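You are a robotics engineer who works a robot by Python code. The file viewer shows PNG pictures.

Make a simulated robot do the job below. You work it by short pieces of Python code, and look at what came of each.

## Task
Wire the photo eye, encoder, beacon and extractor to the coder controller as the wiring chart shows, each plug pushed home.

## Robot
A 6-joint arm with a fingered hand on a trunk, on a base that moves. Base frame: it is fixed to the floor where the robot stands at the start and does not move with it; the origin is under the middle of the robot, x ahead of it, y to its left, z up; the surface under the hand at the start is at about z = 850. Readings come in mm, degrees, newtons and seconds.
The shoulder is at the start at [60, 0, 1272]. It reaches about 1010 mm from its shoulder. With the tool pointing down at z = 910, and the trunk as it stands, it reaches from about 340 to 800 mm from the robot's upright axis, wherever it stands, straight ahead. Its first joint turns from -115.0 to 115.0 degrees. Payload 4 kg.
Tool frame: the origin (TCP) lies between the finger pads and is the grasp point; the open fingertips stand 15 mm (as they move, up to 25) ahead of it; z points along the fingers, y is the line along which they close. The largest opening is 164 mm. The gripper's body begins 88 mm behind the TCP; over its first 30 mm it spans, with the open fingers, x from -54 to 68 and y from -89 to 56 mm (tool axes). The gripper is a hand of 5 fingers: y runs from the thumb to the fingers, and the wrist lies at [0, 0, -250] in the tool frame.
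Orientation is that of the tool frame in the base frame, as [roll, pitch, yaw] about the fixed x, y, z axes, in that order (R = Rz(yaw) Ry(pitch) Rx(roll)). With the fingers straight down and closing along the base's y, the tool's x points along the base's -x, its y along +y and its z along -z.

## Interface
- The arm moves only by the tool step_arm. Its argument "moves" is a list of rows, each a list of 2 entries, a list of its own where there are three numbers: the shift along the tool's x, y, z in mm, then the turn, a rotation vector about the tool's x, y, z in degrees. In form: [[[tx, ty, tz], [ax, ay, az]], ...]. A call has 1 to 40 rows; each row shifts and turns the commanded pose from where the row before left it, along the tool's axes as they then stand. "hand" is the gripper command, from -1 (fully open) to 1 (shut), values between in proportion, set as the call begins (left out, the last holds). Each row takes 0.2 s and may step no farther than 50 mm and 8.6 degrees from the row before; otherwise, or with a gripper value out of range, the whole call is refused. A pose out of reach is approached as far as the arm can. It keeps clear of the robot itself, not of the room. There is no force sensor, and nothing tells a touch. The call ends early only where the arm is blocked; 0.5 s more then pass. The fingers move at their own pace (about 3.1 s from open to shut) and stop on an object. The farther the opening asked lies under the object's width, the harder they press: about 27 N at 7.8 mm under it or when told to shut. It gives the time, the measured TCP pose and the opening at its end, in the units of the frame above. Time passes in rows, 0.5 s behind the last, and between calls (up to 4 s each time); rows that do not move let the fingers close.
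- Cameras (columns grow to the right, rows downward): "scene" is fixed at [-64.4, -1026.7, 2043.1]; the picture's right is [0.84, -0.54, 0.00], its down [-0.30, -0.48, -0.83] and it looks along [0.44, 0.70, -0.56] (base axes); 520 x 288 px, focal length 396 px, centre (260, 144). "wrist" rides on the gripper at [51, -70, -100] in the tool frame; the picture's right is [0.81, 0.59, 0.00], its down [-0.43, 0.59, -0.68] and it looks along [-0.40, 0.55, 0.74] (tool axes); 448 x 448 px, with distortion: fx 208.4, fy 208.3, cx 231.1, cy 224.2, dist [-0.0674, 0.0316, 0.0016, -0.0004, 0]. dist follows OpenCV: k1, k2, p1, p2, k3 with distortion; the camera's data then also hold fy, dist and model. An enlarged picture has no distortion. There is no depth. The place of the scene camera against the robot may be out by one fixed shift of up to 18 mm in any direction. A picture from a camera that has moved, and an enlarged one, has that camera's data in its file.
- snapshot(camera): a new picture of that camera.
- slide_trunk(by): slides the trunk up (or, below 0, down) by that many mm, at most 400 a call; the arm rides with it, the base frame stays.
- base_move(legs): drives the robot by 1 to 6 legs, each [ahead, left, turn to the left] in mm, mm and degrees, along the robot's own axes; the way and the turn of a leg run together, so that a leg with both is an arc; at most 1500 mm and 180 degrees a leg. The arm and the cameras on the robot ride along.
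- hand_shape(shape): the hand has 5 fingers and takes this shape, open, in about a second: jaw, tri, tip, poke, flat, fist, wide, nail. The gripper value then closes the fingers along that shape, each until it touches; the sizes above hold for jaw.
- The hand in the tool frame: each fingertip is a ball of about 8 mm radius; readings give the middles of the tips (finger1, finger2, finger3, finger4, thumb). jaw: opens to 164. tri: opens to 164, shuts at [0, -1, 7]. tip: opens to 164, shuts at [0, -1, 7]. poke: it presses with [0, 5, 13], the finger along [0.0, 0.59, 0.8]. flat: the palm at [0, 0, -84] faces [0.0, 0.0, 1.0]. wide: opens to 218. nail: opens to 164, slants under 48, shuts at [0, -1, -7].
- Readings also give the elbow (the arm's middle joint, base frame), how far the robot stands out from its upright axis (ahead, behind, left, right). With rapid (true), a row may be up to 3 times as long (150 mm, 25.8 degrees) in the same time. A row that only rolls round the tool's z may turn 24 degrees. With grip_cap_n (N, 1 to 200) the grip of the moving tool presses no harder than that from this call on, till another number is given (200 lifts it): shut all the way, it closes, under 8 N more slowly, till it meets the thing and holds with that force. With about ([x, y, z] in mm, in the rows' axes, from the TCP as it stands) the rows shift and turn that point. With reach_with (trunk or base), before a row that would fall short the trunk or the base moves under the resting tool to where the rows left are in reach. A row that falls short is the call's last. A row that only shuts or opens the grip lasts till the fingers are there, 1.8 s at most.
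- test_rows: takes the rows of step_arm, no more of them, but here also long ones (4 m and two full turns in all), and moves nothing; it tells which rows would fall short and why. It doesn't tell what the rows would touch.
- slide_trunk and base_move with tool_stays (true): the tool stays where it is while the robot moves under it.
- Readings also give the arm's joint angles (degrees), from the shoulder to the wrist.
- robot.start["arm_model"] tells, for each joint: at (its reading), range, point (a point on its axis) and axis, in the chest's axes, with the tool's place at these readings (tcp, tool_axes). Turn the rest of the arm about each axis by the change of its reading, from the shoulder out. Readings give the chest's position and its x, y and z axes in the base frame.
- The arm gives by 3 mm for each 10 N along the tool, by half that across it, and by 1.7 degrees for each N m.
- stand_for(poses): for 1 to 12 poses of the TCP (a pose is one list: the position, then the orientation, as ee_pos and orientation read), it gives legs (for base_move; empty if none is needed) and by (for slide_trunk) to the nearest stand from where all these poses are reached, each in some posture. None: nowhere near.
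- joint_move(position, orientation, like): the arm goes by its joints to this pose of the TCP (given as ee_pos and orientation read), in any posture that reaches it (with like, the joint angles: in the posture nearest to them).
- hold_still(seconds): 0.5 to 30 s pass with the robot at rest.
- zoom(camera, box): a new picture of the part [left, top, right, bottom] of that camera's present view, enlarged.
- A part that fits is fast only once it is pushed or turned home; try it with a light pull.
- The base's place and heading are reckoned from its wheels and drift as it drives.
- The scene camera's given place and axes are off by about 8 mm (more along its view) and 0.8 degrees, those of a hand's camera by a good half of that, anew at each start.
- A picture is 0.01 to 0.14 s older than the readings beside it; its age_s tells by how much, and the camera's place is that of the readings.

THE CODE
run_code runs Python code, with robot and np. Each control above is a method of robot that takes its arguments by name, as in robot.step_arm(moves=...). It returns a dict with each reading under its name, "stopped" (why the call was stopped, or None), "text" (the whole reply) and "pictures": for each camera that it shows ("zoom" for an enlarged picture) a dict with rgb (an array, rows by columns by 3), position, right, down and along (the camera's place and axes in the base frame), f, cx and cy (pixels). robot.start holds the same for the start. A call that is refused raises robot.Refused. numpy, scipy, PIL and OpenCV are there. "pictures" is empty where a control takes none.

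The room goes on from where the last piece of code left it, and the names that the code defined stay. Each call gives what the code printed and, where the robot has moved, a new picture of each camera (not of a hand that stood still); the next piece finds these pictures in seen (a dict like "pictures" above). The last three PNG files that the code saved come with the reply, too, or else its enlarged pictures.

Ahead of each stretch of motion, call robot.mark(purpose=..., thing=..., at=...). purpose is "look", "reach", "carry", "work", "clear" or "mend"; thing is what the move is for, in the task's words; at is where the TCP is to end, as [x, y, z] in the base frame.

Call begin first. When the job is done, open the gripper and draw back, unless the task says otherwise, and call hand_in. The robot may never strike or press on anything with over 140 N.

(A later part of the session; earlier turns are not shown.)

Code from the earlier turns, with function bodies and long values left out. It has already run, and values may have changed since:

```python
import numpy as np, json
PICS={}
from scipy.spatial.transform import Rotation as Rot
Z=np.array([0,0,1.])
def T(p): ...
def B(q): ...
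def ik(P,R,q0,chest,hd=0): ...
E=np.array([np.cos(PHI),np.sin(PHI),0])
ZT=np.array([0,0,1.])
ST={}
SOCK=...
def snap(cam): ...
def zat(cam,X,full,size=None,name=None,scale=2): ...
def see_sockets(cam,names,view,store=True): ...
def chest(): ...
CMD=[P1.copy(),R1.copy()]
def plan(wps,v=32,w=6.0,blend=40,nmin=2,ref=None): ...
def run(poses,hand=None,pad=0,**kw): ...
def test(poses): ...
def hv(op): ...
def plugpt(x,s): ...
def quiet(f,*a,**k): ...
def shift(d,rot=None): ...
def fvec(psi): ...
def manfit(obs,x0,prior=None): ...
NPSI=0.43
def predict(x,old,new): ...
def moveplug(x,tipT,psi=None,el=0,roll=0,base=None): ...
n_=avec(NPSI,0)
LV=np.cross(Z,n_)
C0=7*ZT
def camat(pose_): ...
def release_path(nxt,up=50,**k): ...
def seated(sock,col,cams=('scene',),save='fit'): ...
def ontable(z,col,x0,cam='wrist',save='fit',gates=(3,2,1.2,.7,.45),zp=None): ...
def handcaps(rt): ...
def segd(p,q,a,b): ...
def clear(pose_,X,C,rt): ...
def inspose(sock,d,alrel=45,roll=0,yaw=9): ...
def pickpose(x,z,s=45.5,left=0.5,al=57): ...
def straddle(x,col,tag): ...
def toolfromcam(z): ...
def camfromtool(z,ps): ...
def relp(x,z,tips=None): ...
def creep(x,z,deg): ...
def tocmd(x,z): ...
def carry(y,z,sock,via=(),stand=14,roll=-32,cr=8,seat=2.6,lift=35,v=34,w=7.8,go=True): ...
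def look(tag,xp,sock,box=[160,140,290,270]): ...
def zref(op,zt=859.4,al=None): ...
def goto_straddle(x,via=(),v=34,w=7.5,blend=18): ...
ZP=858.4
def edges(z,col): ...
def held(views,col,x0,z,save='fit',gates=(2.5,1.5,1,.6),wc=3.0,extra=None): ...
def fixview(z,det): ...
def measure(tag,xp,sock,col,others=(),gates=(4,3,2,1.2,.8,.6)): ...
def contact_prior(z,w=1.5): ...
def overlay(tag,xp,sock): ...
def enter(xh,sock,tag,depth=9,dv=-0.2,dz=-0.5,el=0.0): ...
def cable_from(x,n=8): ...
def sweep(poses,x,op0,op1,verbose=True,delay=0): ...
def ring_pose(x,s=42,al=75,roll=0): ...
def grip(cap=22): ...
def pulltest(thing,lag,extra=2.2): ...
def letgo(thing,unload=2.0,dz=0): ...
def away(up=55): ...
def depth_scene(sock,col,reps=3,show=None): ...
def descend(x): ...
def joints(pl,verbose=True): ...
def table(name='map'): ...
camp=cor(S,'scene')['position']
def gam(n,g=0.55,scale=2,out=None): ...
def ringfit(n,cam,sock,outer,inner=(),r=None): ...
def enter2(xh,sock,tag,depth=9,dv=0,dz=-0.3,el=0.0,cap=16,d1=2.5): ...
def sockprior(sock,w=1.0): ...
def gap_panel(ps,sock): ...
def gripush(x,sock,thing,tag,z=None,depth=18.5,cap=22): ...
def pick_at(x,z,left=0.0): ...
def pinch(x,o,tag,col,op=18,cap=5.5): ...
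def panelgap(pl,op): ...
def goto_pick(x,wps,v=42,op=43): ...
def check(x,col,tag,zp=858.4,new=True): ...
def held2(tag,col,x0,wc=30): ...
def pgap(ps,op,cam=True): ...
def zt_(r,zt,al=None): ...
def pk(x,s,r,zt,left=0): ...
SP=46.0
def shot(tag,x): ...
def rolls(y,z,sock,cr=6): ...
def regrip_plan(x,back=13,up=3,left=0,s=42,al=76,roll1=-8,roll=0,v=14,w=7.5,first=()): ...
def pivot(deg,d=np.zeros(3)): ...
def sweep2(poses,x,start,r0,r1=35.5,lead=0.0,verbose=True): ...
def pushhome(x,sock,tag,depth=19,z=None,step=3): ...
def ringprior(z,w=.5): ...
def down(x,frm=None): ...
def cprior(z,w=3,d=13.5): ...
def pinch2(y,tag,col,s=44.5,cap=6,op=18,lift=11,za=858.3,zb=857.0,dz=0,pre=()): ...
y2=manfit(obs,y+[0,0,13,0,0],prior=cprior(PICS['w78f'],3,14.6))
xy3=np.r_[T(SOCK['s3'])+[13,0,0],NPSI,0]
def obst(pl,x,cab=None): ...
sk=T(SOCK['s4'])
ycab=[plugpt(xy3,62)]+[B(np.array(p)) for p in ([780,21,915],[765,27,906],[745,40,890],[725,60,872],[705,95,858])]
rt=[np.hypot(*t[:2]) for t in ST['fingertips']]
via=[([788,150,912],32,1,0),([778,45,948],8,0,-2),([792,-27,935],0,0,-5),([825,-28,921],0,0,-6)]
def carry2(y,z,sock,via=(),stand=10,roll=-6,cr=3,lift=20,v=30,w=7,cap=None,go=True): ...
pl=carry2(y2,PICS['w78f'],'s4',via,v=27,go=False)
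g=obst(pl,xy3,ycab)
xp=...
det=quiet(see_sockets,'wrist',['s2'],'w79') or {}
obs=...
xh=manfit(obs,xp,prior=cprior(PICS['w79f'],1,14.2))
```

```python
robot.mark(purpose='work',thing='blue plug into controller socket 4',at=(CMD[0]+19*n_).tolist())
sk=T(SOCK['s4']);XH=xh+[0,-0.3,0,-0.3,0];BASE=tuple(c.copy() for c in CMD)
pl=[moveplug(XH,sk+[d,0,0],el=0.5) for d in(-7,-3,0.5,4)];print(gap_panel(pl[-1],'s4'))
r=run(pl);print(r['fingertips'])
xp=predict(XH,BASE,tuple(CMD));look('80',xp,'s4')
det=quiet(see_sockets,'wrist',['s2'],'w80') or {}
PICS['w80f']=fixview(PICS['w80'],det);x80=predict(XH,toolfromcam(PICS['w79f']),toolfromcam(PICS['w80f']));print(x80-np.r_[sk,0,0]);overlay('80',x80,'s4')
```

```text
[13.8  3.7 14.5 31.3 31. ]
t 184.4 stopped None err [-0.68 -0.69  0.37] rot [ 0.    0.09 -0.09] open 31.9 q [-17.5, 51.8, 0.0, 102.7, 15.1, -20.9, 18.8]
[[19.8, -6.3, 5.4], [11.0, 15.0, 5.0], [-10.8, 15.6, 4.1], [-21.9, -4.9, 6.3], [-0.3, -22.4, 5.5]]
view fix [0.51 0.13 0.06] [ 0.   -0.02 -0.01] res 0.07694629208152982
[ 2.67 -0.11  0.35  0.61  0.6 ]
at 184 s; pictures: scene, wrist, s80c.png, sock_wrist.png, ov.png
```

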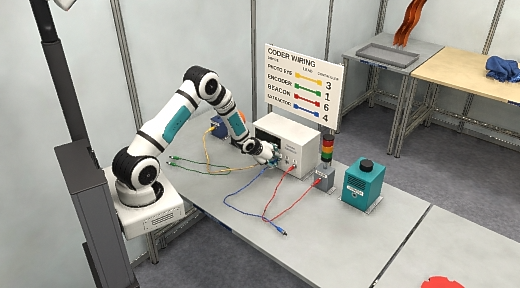

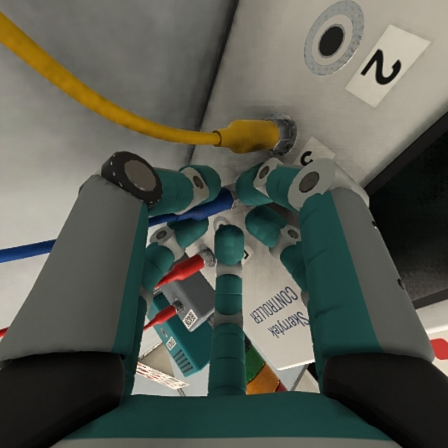

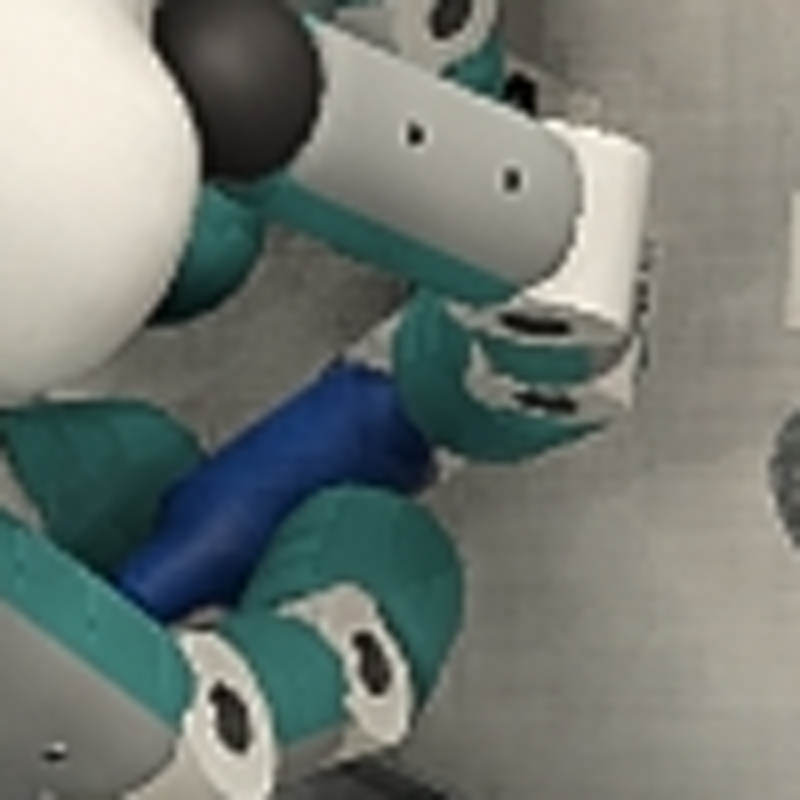

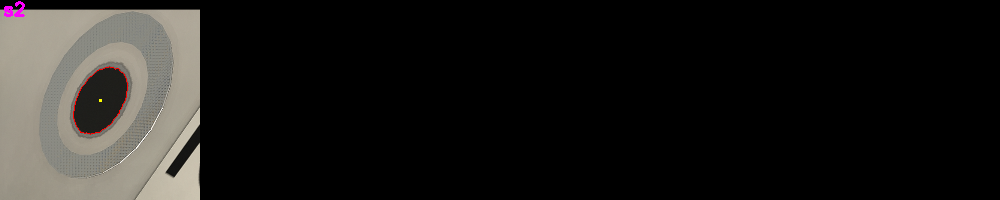

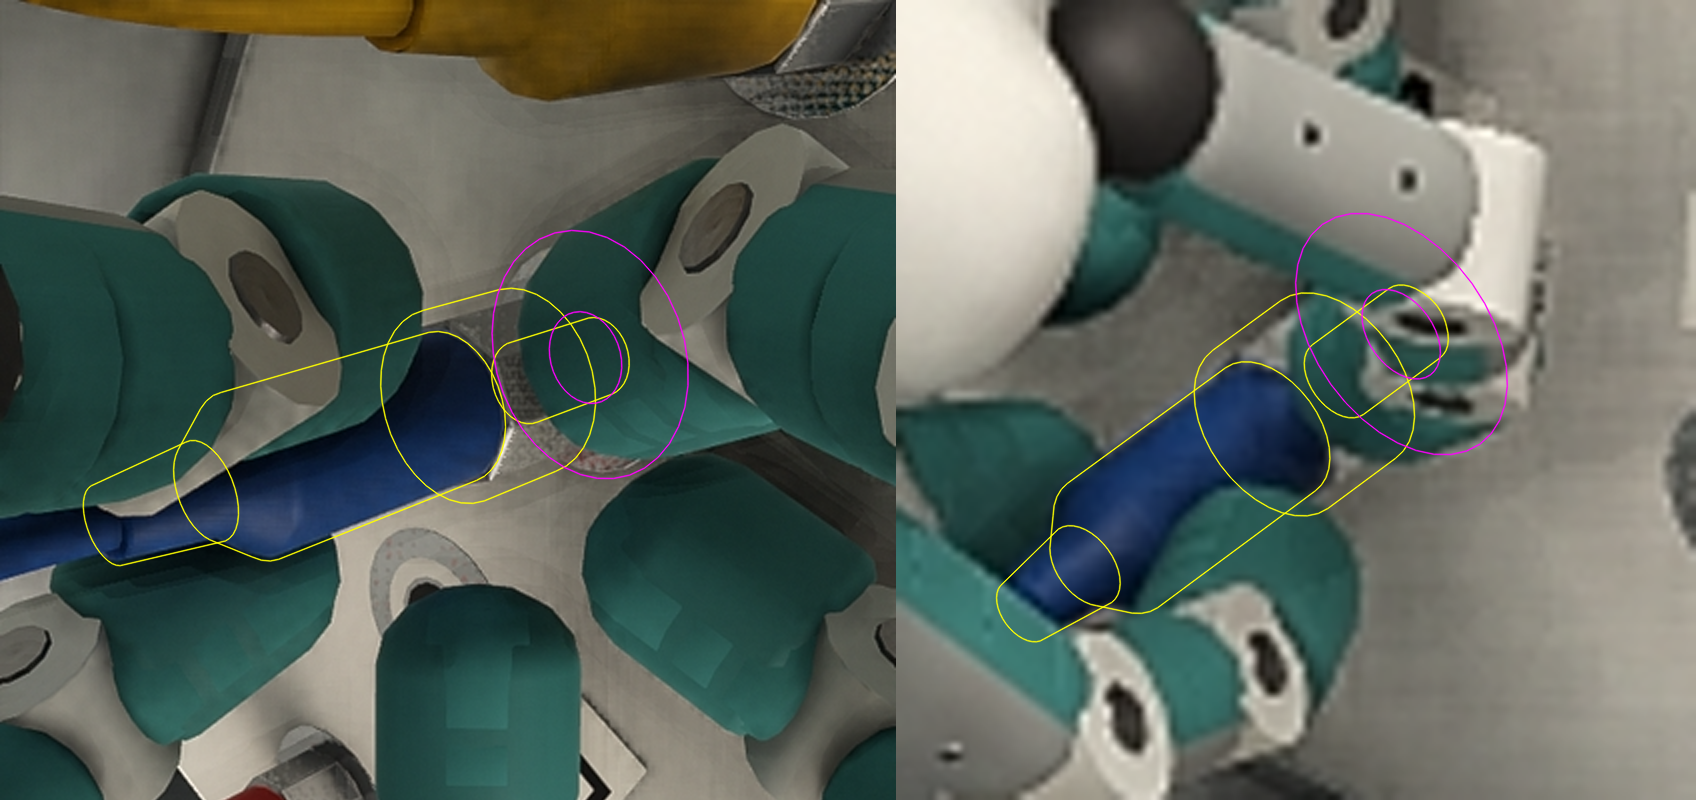

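```python
pl=[pivot(a_,f*n_-dz*Z) for a_,f,dz in((5,1.2,1),(10,3,1.8),(15,5,2.3))];print([gap_panel(p,'s4').min() for p in pl],obst(pl,xy3,ycab))
r=run(pl,grip_cap_n=15);print(r['fingertips'])
xp=np.r_[sk+[7,0,0],NPSI,0];look('81',xp,'s4')
det=quiet(see_sockets,'wrist',['s2'],'w81') or {}
PICS['w81f']=fixview(PICS['w81'],det);overlay('81',xp,'s4');gam('w81',.6)
```

```text
[np.float64(6.6), np.float64(7.3), np.float64(8.0)] [[7. 8. 8.]
 [6. 5. 5.]]
t 185.4 stopped None err [-1.83 -1.09 -0.87] rot [-0.12  0.34  0.05] open 28.9 q [-16.5, 56.4, 0.0, 106.4, 4.0, -43.3, 28.8]
[[7.2, -5.1, -0.6], [5.0, 7.4, 0.6], [-6.6, 6.8, -1.4], [-18.0, 0.9, 3.7], [0.0, -17.9, 4.1]]
view fix [ 0.63 -0.42 -0.92] [-0.04  0.06 -0.09] res 0.4170072595886258
at 185 s; pictures: scene, wrist, sock_wrist.png, ov.png, w81g.png
```

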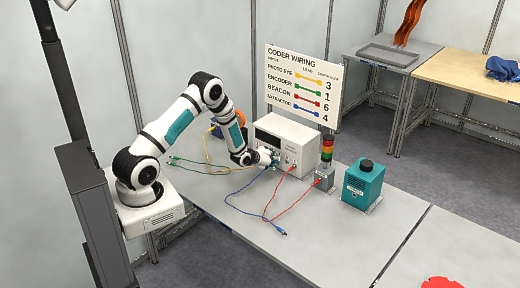

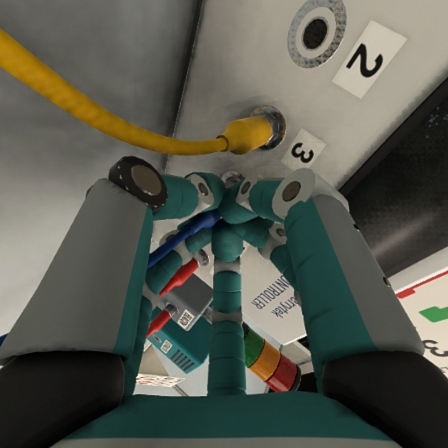

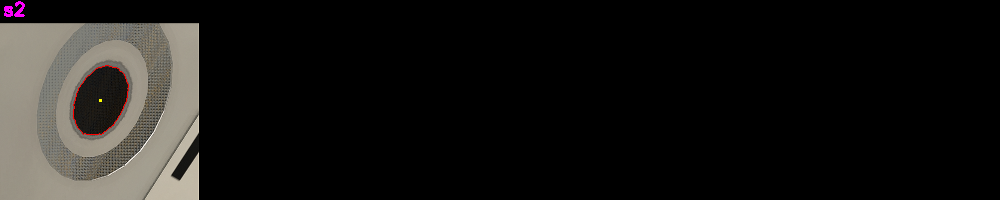

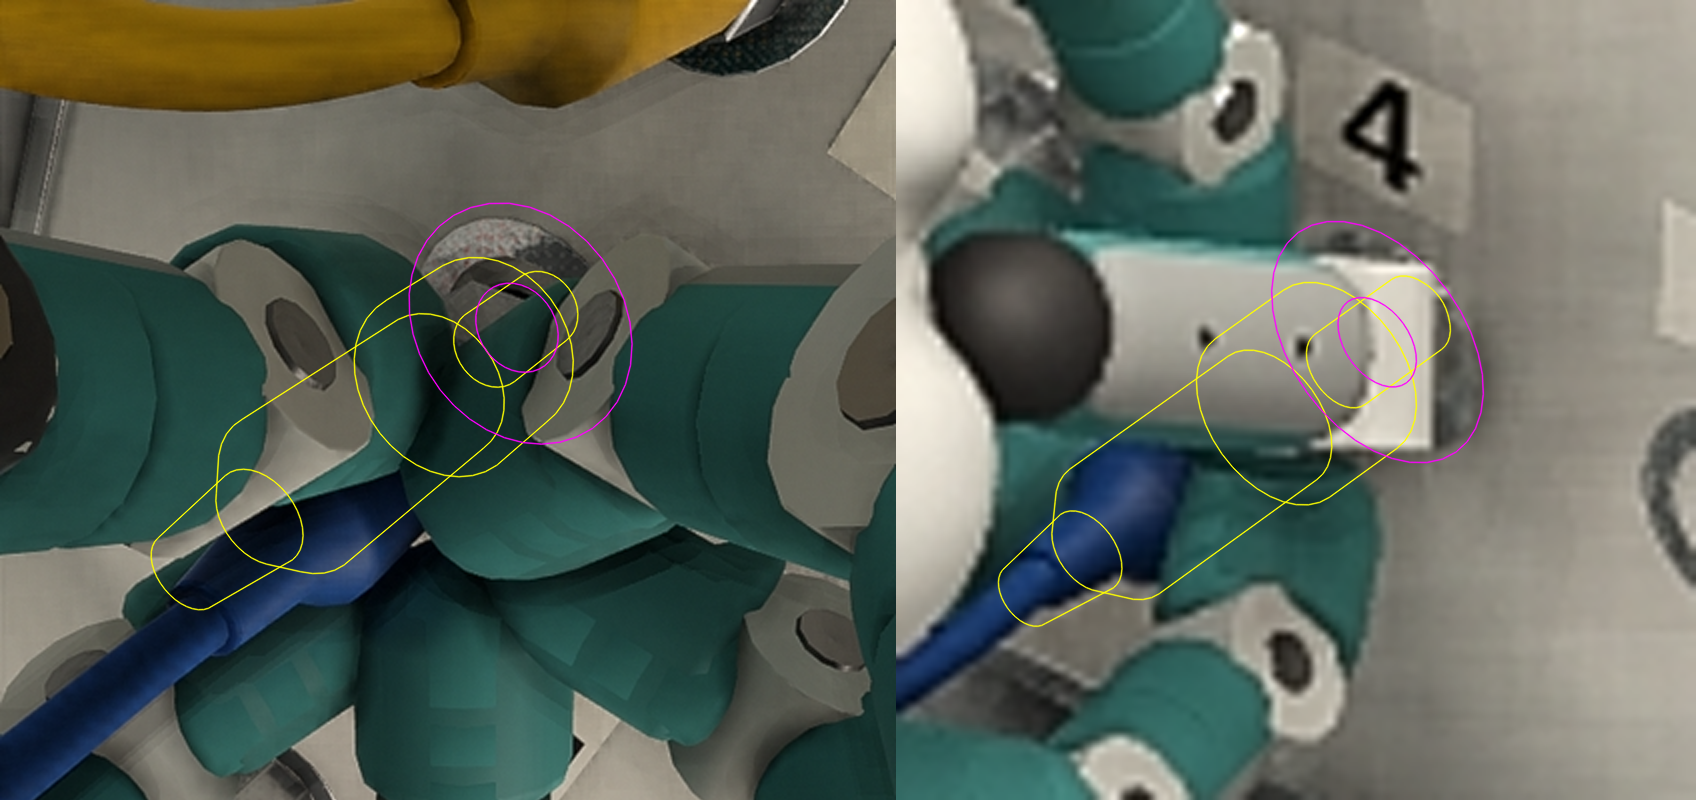

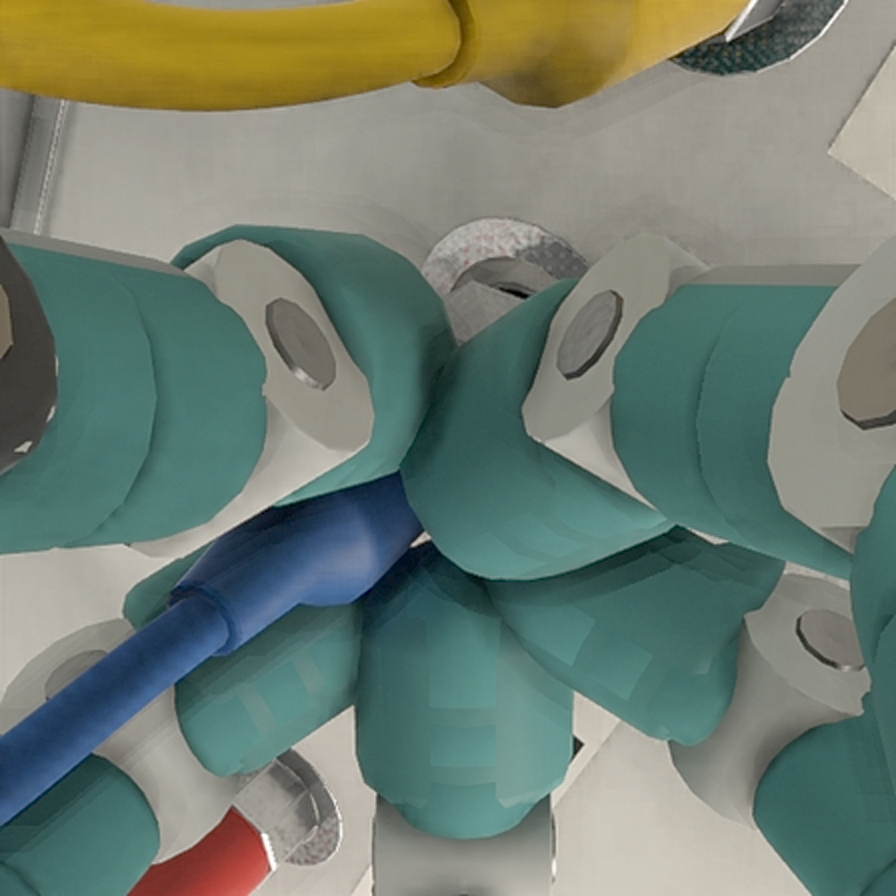

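```python
det['s4']=(PICS['w81'],ringfit('w81','wrist','s4',[(423,268),(432,245),(455,226),(490,217),(520,220),(555,235),(583,260)],[(450,287),(465,266),(495,257),(525,262),(555,280)],r=(12.5,8.4)))
PICS['w81f']=fixview(PICS['w81'],det)
obs=[('w81f','wrist',dict(body=[(420,528),(390,565),(355,598),(330,607)],tail=[(232,653),(265,628),(300,606),(190,572),(215,545)],rear=[(172,597),(195,592),(222,607),(242,635)])),
     ('s81c','scene',dict(body=[(172,492),(200,455)],tail=[(135,553),(160,520),(165,595)],rear=[(145,562),(160,585)]))]
x81=manfit(obs,xp,prior=sockprior('s4',2));print(x81[:3]-sk);o=relp(x81,PICS['w81f']);print(np.hypot(o[:,1],o[:,2]).round(1),np.degrees(np.arctan2(o[:,2],o[:,1])).round(0));overlay('81',x81,'s4');print(gap_panel(tuple(CMD),'s4'))
```

```text
w81 ring off [-0.4   0.59] r [12.49  8.39] rms 0.13
view fix [ 1.3  -0.44 -1.02] [-0.11  0.03 -0.02] res 1.1170696035883856
plug [862.64 -27.53 919.18   2.89  -4.13] rms 1.39 sd [0.29 0.49 0.47 0.57 0.52]
[ 6.53  0.23 -1.  ]
f1(40.9,12.0,12.0) f2(36.5,3.3,20.2) f3(42.0,-5.9,15.3) f4(42.8,-12.7,3.3) th(42.9,12.5,-3.3)
[17.  20.5 16.4 13.1 12.9] [ 45.  81. 111. 165. -15.]
[15.8 12.7 15.7 24.3 24.2]
at 185 s; pictures: ov.png
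```

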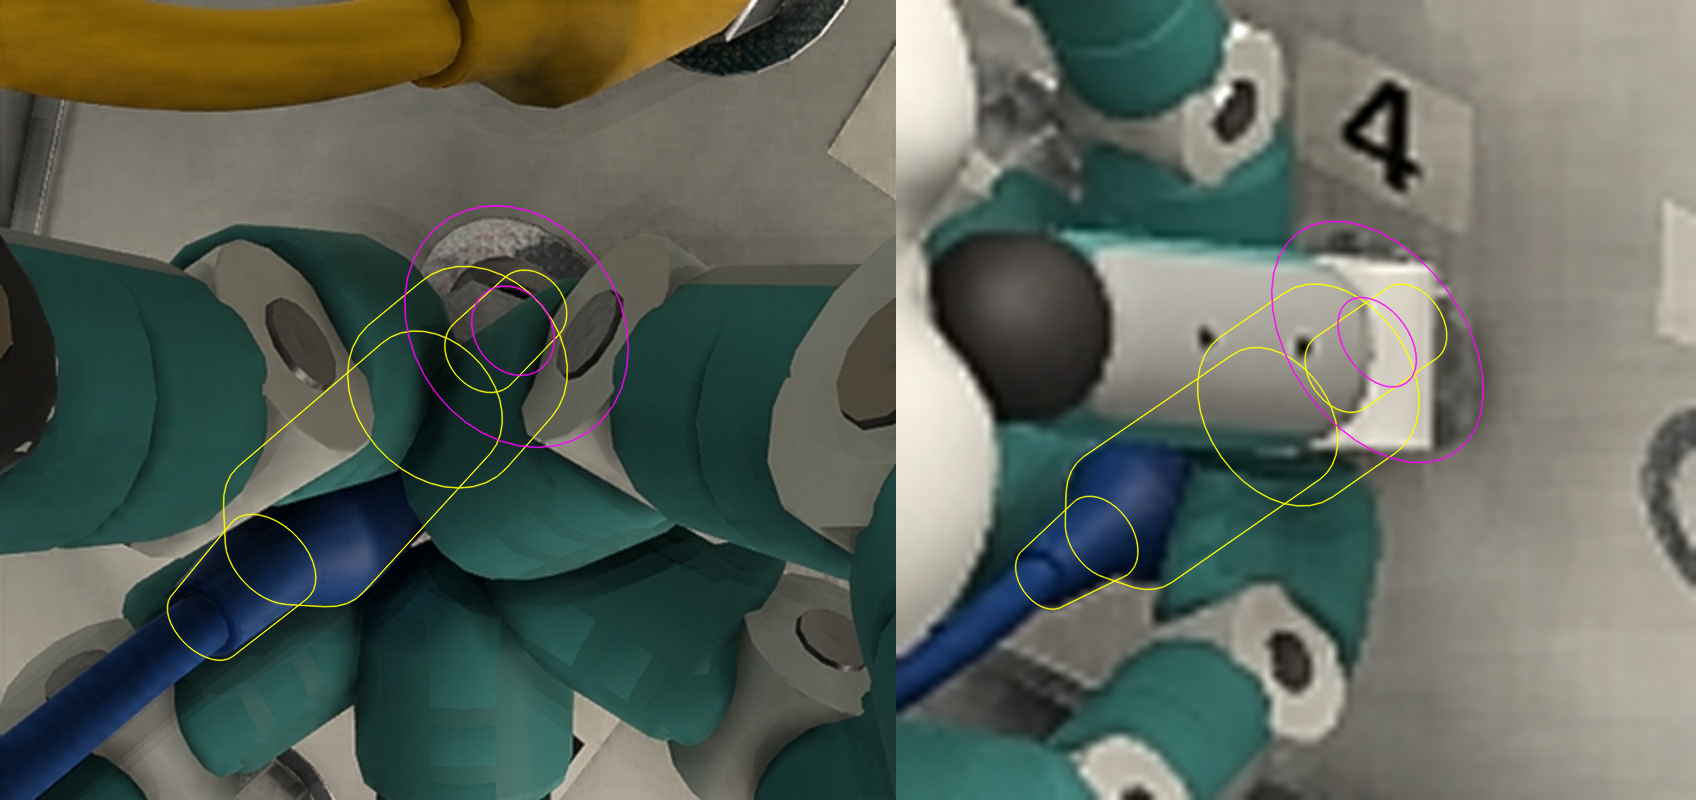

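```python
def obst2(poses,start,r0,r1,x,cab,lead=0.1):
    out=[];prev=start
    for i,(P,R) in enumerate(poses):
        t=(i+1)*.2+lead;rr=[min(r1,max(r,min(r0)+26.5*t)) for r in r0];caps=[(P+R@a,P+R@b,r_) for a,b,r_ in handcaps(rr)+[(np.array([51,-70,-100.]),np.array([51,-70,-125.]),22)]]
        out.append([min(min(segd(plugpt(x,13),plugpt(x,48),a,b)-7.6,segd(plugpt(x,50),plugpt(x,62),a,b)-4)-r_ for a,b,r_ in caps),min(segd(cab[k],cab[k+1],a,b)-2.3-r_ for a,b,r_ in caps for k in range(len(cab)-1))])
    return np.round(out,0).astype(int).T
def regrip2(xg,piv=(),roll=0,al=77,s=42,hold=2,unload=1.5):
    p1=[pivot(d,-unload*n_) for d in piv] or [shift(-unload*n_)]
    old=tuple(c.copy() for c in CMD);CMD[0],CMD[1]=p1[-1]
    p2=[tuple(CMD)]*hold+plan([ring_pose(xg,s,al,roll)],v=10,w=7.5,ref=C0);CMD[0],CMD[1]=old
    return p1,p2
xg=np.r_[sk+[6.0,0,0.2],0.5,3];r0=[np.hypot(*t[:2]) for t in ST['fingertips']]
for ro,op in ((6,50),(12,50),(18,50)):
    p1,p2=regrip2(xg,piv=(7.5,),roll=ro,hold=3);print(ro,op,len(p2));sweep2(p2,xg,p1[-1],r0,r1=op/2+8,lead=.1);print(obst2(p2,p1[-1],r0,op/2+8,xy3,ycab))
joints(p1+p2)
```

```text
6 50 7
[[-9 -9 -8 -6 -4 -2  1  4  6  8 10 12 13 15]
 [ 6  6  6  7  9 10 12 14 15 17 18 17 16 16]
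 [17 16 15 14 13 12 12 12 14 16 18 20 21 22]
 [44 44 44 43 42 41 39 37 34 30 25 20 17 15]]
[[9 8 7 4 3 2 2]
 [8 8 7 7 9 9 7]]
12 50 8
[[-9 -9 -8 -6 -4 -2  1  3  5  6  8 10 11 13 14 15]
 [ 6  6  6  7  9 10 11 13 14 15 16 16 14 13 13 12]
 [17 16 15 14 13 12 11 11 12 14 16 18 19 20 21 22]
 [44 44 44 43 42 41 40 38 36 34 28 22 19 15 13 12]]
[[9 8 7 5 4 5 5 5]
 [8 8 7 6 6 6 7 7]]
18 50 9
[[-9 -9 -8 -6 -4 -2  0  3  4  5  6  7  9 11 12 13 14 15]
 [ 6  6  6  7  9 10 11 13 14 14 15 16 14 12 11 10  9  9]
 [17 16 15 14 13 12 11 11 12 13 14 16 17 19 20 21 21 22]
 [44 44 44 43 42 41 40 39 38 36 31 26 22 17 15 12 10  9]]
[[9 8 7 5 5 6 7 8 8]
 [8 8 7 6 5 4 3 2 2]]
[[-16 -16 -16 -16 -15 -15 -14 -13 -12 -12]
 [ 60  60  60  60  61  62  64  66  68  68]
 [106 106 106 106 106 106 106 105 104 104]
 [  0   0   0   0  -1  -3  -6  -8  -9  -9]
 [-55 -55 -55 -55 -56 -58 -62 -66 -68 -70]
 [ 31  31  31  31  33  38  44  50  54  56]
 [  0   0   0   0   0   0   0   0   0   0]]
at 185 s; pictures: none, as the robot has not moved
```

```python
def do_regrip(xg,sock,tag,thing,piv=(7.5,),roll=0,op=50,al=77):
    p1,p2=regrip2(xg,piv=piv,roll=roll,hold=0,al=al)
    robot.mark(purpose='reach',thing=thing+', grip from behind to push it home',at=p2[-1][0].tolist())
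    r=run(p1)
    r=run([tuple(CMD)],hand=hv(op),grip_cap_n=200);print(r['fingertips'])
    if np.linalg.norm(np.subtract(r['fingertips'][3],r['fingertips'][4]))<31: r=run([tuple(CMD)]);print(r['fingertips'])
    r=run(p2);print(r['fingertips']);look(tag,xg,sock);overlay(tag,xg,sock)
do_regrip(xg,'s4','82','blue plug in socket 4',roll=12)
```

```text
t 186.0 stopped None err [-0.08 -0.18  0.48] rot [-0.28  0.18  0.21] open 27.5 q [-15.4, 59.8, 0.0, 106.9, -0.4, -54.6, 31.0]
t 187.2 stopped None err [ 0.18 -0.36  0.58] rot [-0.27  0.09  0.16] open 50.2 q [-15.4, 59.8, 0.0, 106.9, -0.5, -54.6, 31.0]
[[30.5, -9.7, 7.2], [19.5, 26.2, 6.7], [-18.5, 25.7, 7.2], [-32.3, -10.5, 7.3], [-0.6, -33.2, 5.6]]
t 188.6 stopped None err [ 1.63 -0.89  1.57] rot [-0.07  0.18  0.27] open 50.1 q [-12.8, 67.4, 0.0, 104.2, -7.4, -69.0, 49.4]
[[30.5, -9.7, 7.2], [19.5, 26.2, 6.7], [-18.5, 25.7, 7.2], [-32.3, -10.5, 7.3], [-0.6, -33.2, 5.6]]
at 189 s; pictures: scene, wrist, s82.png, s82c.png, ov.png
```

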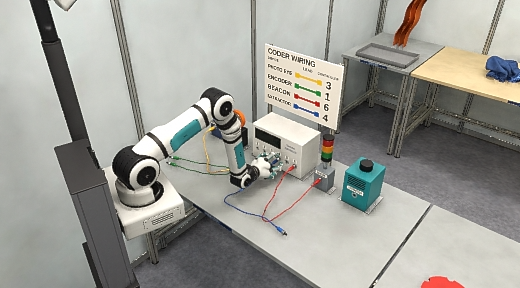

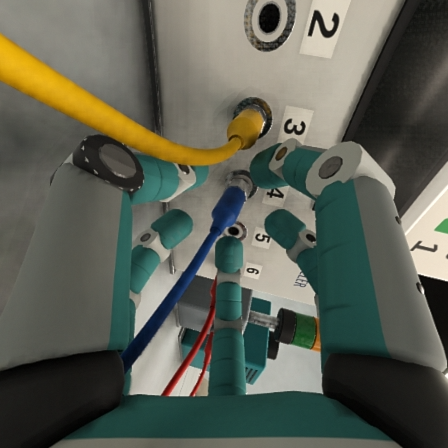

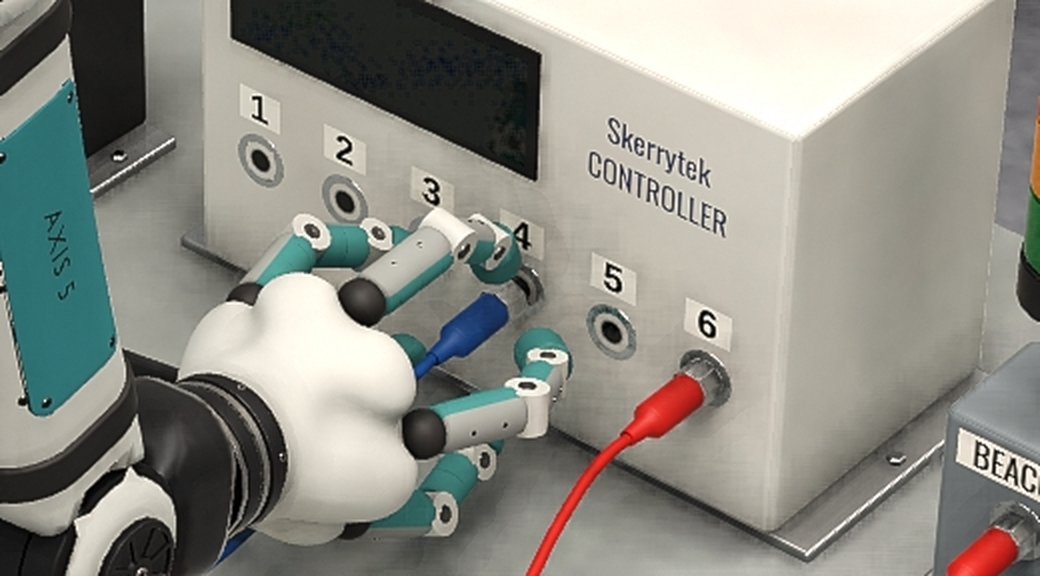

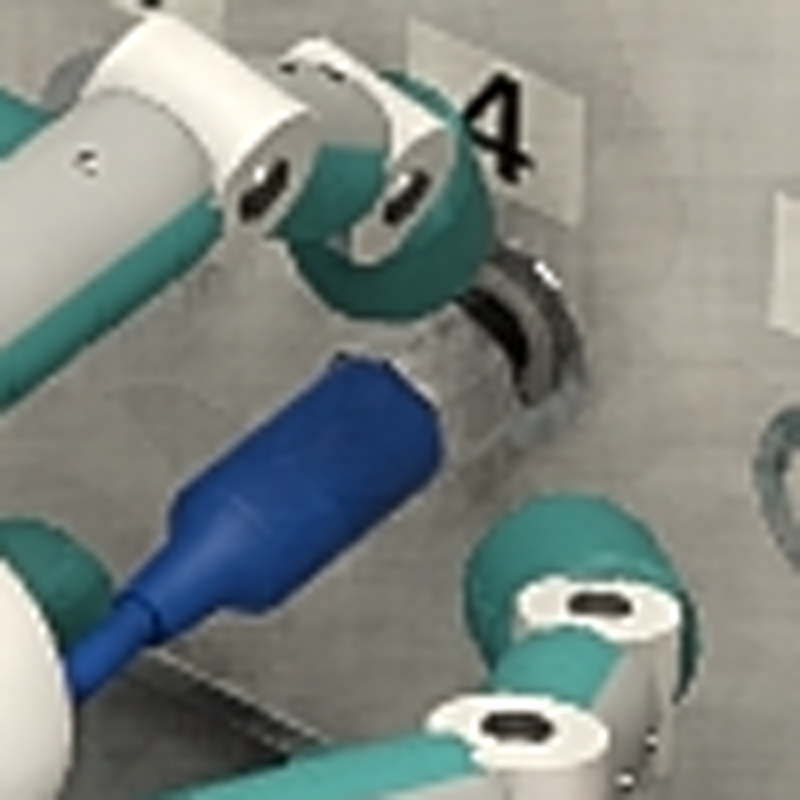

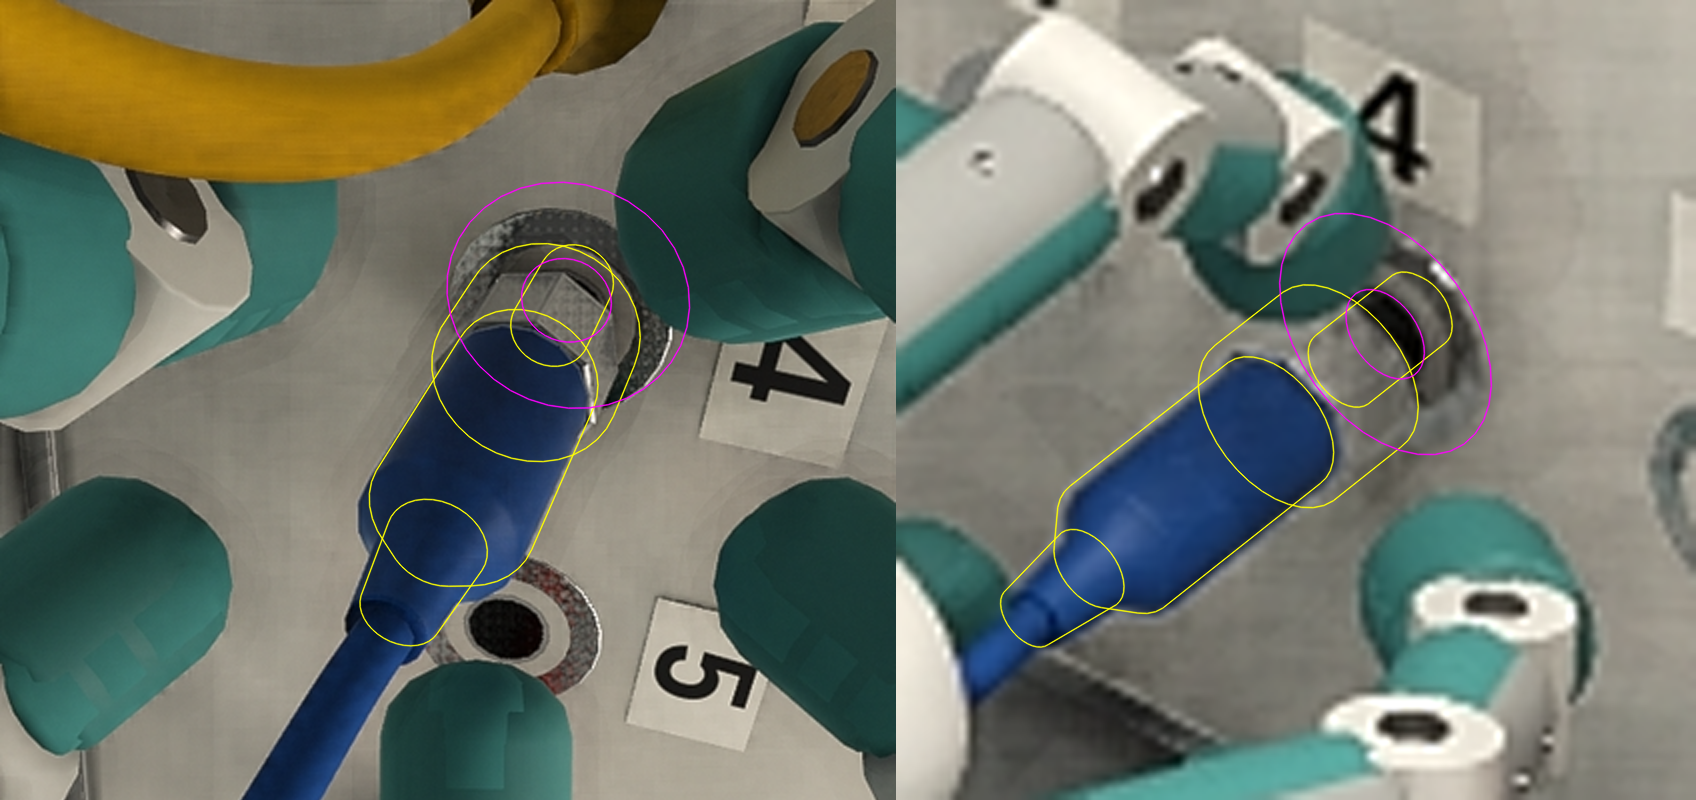

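```python
def ringpush(xg,sock,tag,thing,depth=19.5):
    robot.mark(purpose='work',thing=thing+', push home',at=(CMD[0]+(depth-xg[0]+T(SOCK[sock])[0])*n_).tolist())
    r=grip(22)
    if r['opening']>17.5: r=grip(22)
    return pushhome(xg,sock,tag,depth=depth)
r=ringpush(xg+[0.3,0,0,0,0.3],'s4','83','blue plug in socket 4')
```

```text
190.7 13.1 [[11.5, -3.8, 5.7], [7.6, 11.5, 6.7], [-7.3, 10.8, 6.8], [-14.1, -4.0, 5.7], [0.6, -14.1, 6.7]]
finger gap at the end [12.9 10.1 12.9 17.3 17.1]
t 192.2 stopped None err [-4.68 -0.38  0.75] rot [ 0.18 -0.06  0.16] open 13.3 q [-13.0, 65.7, 0.0, 103.7, -7.3, -63.6, 50.0]
[[11.5, -3.7, 5.4], [7.7, 9.8, 5.7], [-7.3, 10.4, 5.8], [-14.1, -4.0, 5.7], [0.6, -14.1, 6.7]]
at 192 s; pictures: scene, wrist, s83.png, s83c.png, ov.png
```

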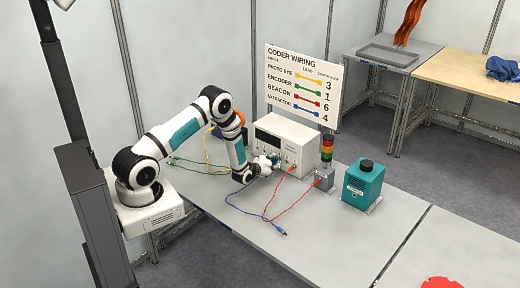

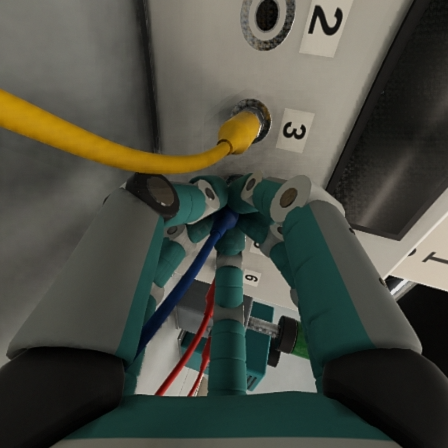

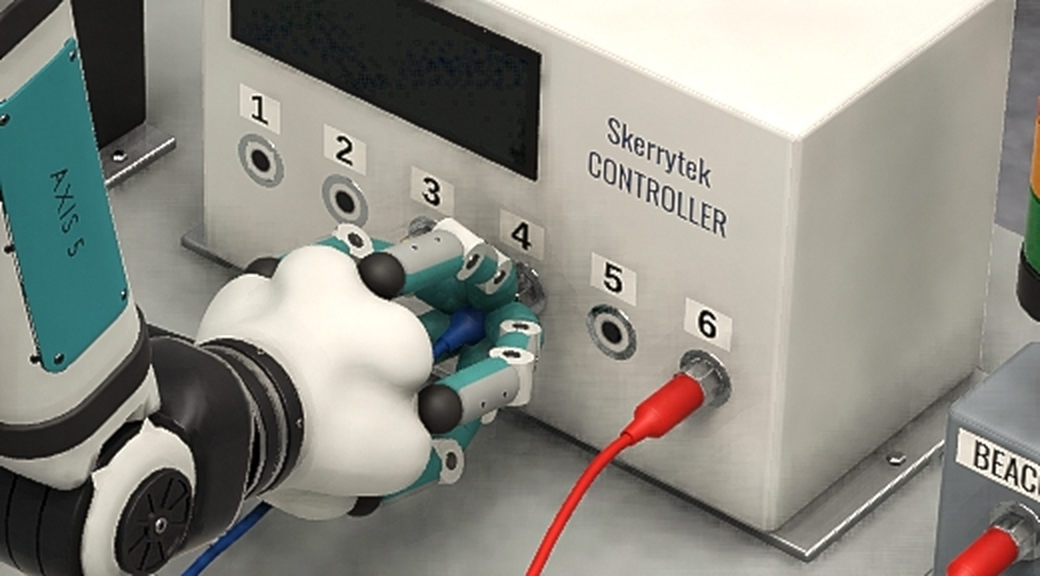

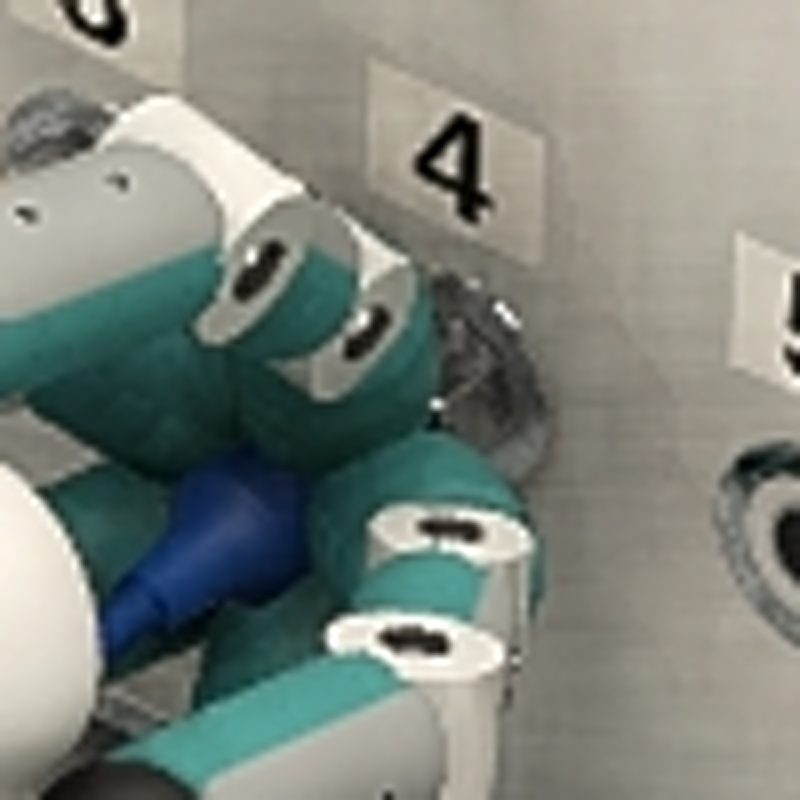

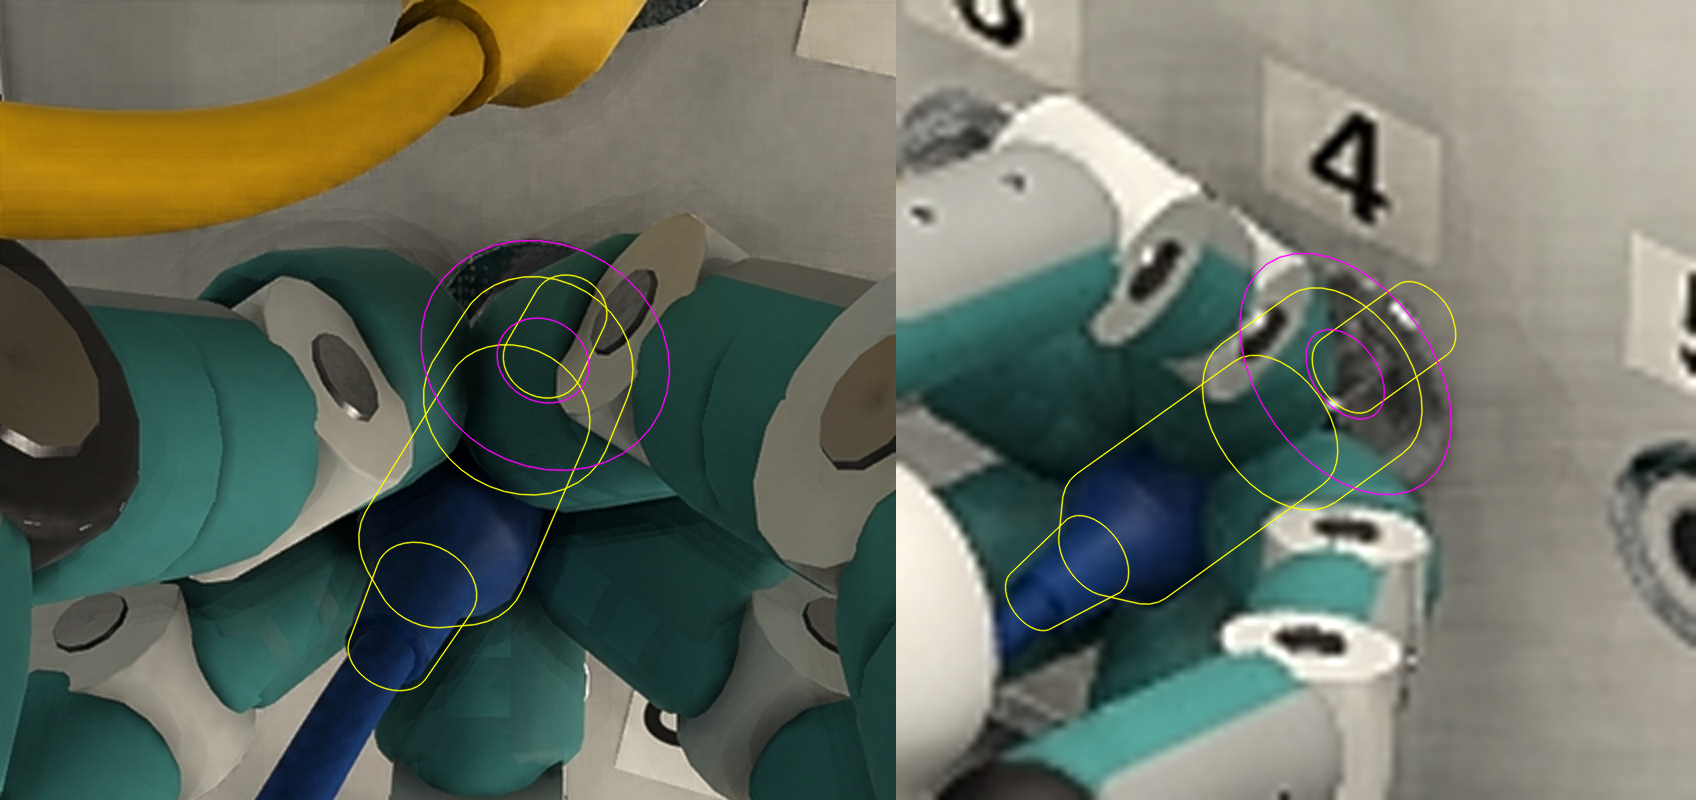

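```python
r=pulltest('blue plug in socket 4',6.0,2.4);print(r['fingertips'])
xp=np.r_[sk+[13,0,0],NPSI,0];look('84',xp,'s4');overlay('84',xp,'s4')
Sf=snap('scene');x0=np.array([545,-320,ZP,-95,0.2]);zs=zat('scene',plugpt(x0,30),Sf,name='sb1')
xb1=ontable(zs,'b',x0,cam='scene',gates=(8,6,4,3,2,1.2,.8));table()
```

```text
t 193.2 stopped None err [2.56 0.34 0.15] rot [ 0.09 -0.2   0.21] open 12.8 q [-13.0, 65.3, 0.0, 104.4, -7.3, -64.2, 49.9]
[[12.1, -4.1, 6.7], [7.7, 9.8, 5.7], [-7.7, 9.6, 6.6], [-14.1, -4.0, 5.7], [0.6, -14.1, 6.7]]
plug [ 540.48 -323.33  858.4   -96.17    0.24] {} n [(131, 45)] med 0.23
at 193 s; pictures: scene, wrist, sb1.png, fit.png, map.png
```

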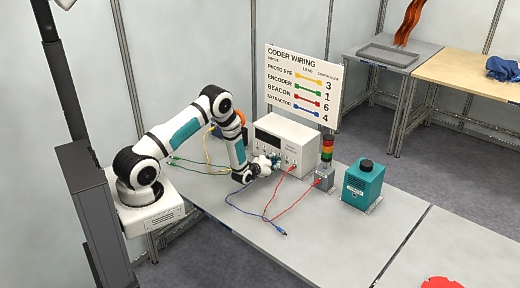

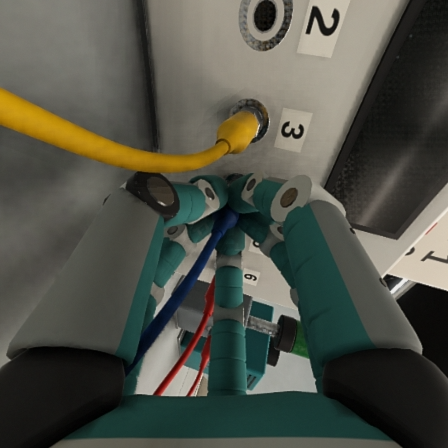

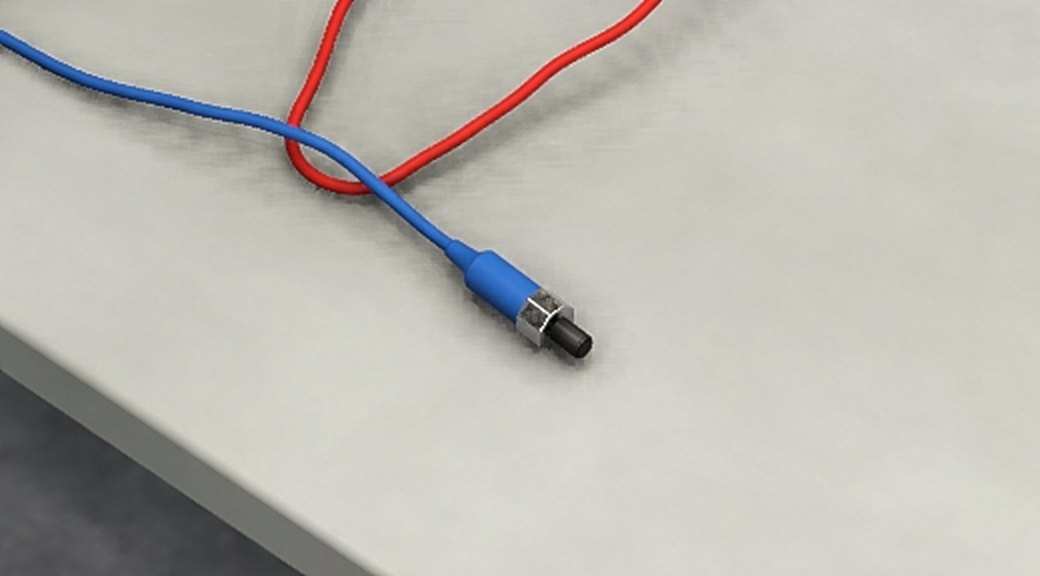

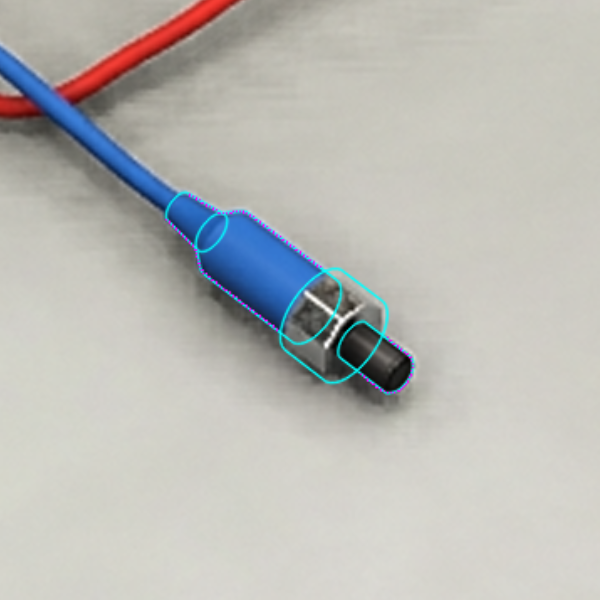

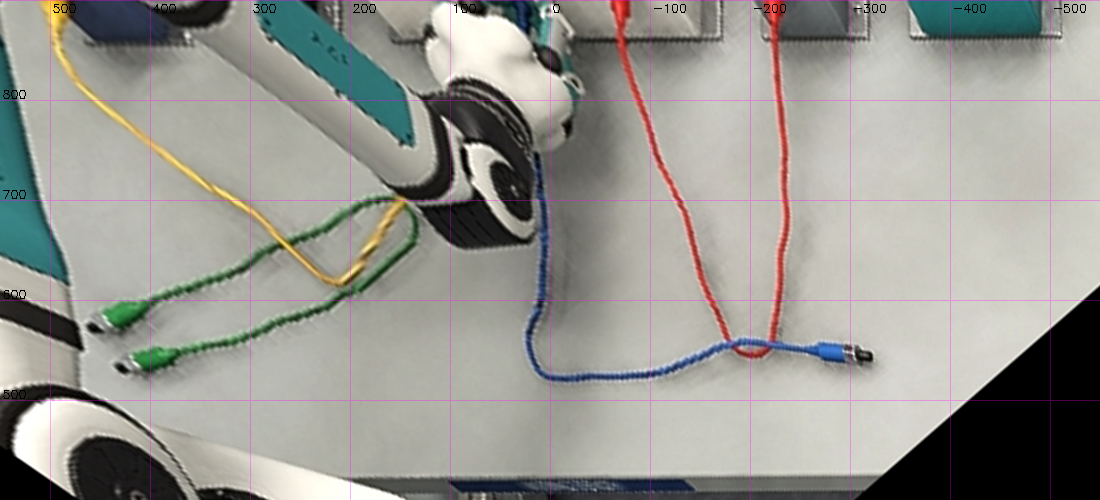

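```python
xb4=np.r_[sk+[13,0,0],NPSI,0];xr6=np.r_[T(SOCK['s6'])+[13,0,0],NPSI,0]
def leave():
    Rr=Rot.from_rotvec(np.radians(-10)*n_).as_matrix();c=CMD[0]+CMD[1]@C0
    return [shift(-13*n_+4*Z-2*LV),(c-28*n_+58*Z-8*LV-Rr@CMD[1]@C0,Rr@CMD[1])]
old=tuple(c.copy() for c in CMD);CMD[0]=CMD[0]+0.5*n_
mid=pk(np.array([680,-190,ZP,-48,0]),SP,23.5,965)
pl=plan(leave()+[mid,pk(xb1,SP,23.5,915),pk(xb1,SP,23.5,885)],v=40,w=7.5,blend=16);CMD[0],CMD[1]=old
print(len(pl));joints(pl);sweep(pl[:7],xb4,50,50);print(obst2(pl[:8],old,[33]*5,33,xy3,ycab));print(obst2(pl[:12],old,[33]*5,33,xr6,cable_from(xr6)));test(pl)
for ro in (-22,0):
    xe=np.r_[T(SOCK['ex'])+[0,0,0],NPSI,0];P,R=pk(xe,45,23,xe[2]);R2=Rot.from_rotvec(np.radians(ro)*n_).as_matrix();c=plugpt(xe,45)
    print(ik(c+R2@(P-c),R2@R,np.array([10,60,90,-30,-30,60.]),chest()))
print(ik(*ring_pose(xe+[19,0,0,0,0],42,76),np.array([10,60,90,-30,-30,60.]),chest()))
```

```text
19
[[-13 -13 -14 -15 -15 -16 -16 -17 -16 -15 -15 -14 -13 -11 -10  -8  -6  -5  -5]
 [ 64  61  55  52  49  46  44  42  40  38  38  40  41  43  44  46  48  51  53]
 [107 111 116 119 122 124 125 126 126 126 125 125 123 122 120 118 116 114 113]
 [ -7  -6  -2   5  12  20  28  37  46  57  66  72  78  84  89  94  99  99  98]
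 [-65 -65 -64 -61 -57 -53 -49 -45 -41 -38 -38 -40 -42 -43 -45 -46 -47 -47 -47]
 [ 49  45  39  38  38  37  34  31  26  19  15  15  15  15  14  14  14  16  17]
 [  0   0   0   0   0   0   0   0   0   0   0   0   0   0   0   0   0   0   0]]
[[ 13  13   8   7  14  26  31  38  46  55  64  75  85  96]
 [ 14  15   9   7  13  24  26  31  36  42  49  57  65  74]
 [ 19  23  28  33  39  44  52  60  68  76  85  92  99 107]
 [ 20  23  35  47  63  79  82  85  87  88  89  90  91  92]]
[[ 12  16  39  59  80 101 122 141]
 [  5   9  33  51  69  89 108 128]]
[[ 30  44  59  58  66  80  90  96 106 120 135 148]
 [ 28  45  52  51  50  55  67  72  81  95 107 115]]
every row is in reach
fingertips at the last pose, as now bent (base frame): [[617.0, -126.0, 903.0], [606.0, -134.0, 909.0], [594.0, -131.0, 902.0], [594.0, -119.0, 891.0], [611.0, -116.0, 891.0]]
(array([ 18.21,  64.45,  77.71, -46.29, -16.84,  41.97]), np.float64(2.9737149277154285e-13))
(array([  23.25,   68.56,   66.26, -100.84,  -28.57,  108.45]), np.float64(5.174812640261277e-13))
(array([ 26.43,  80.63,  64.53, -56.38, -52.89,  65.34]), np.float64(2.7456018244758243e-13))
at 193 s; pictures: scene, wrist
```

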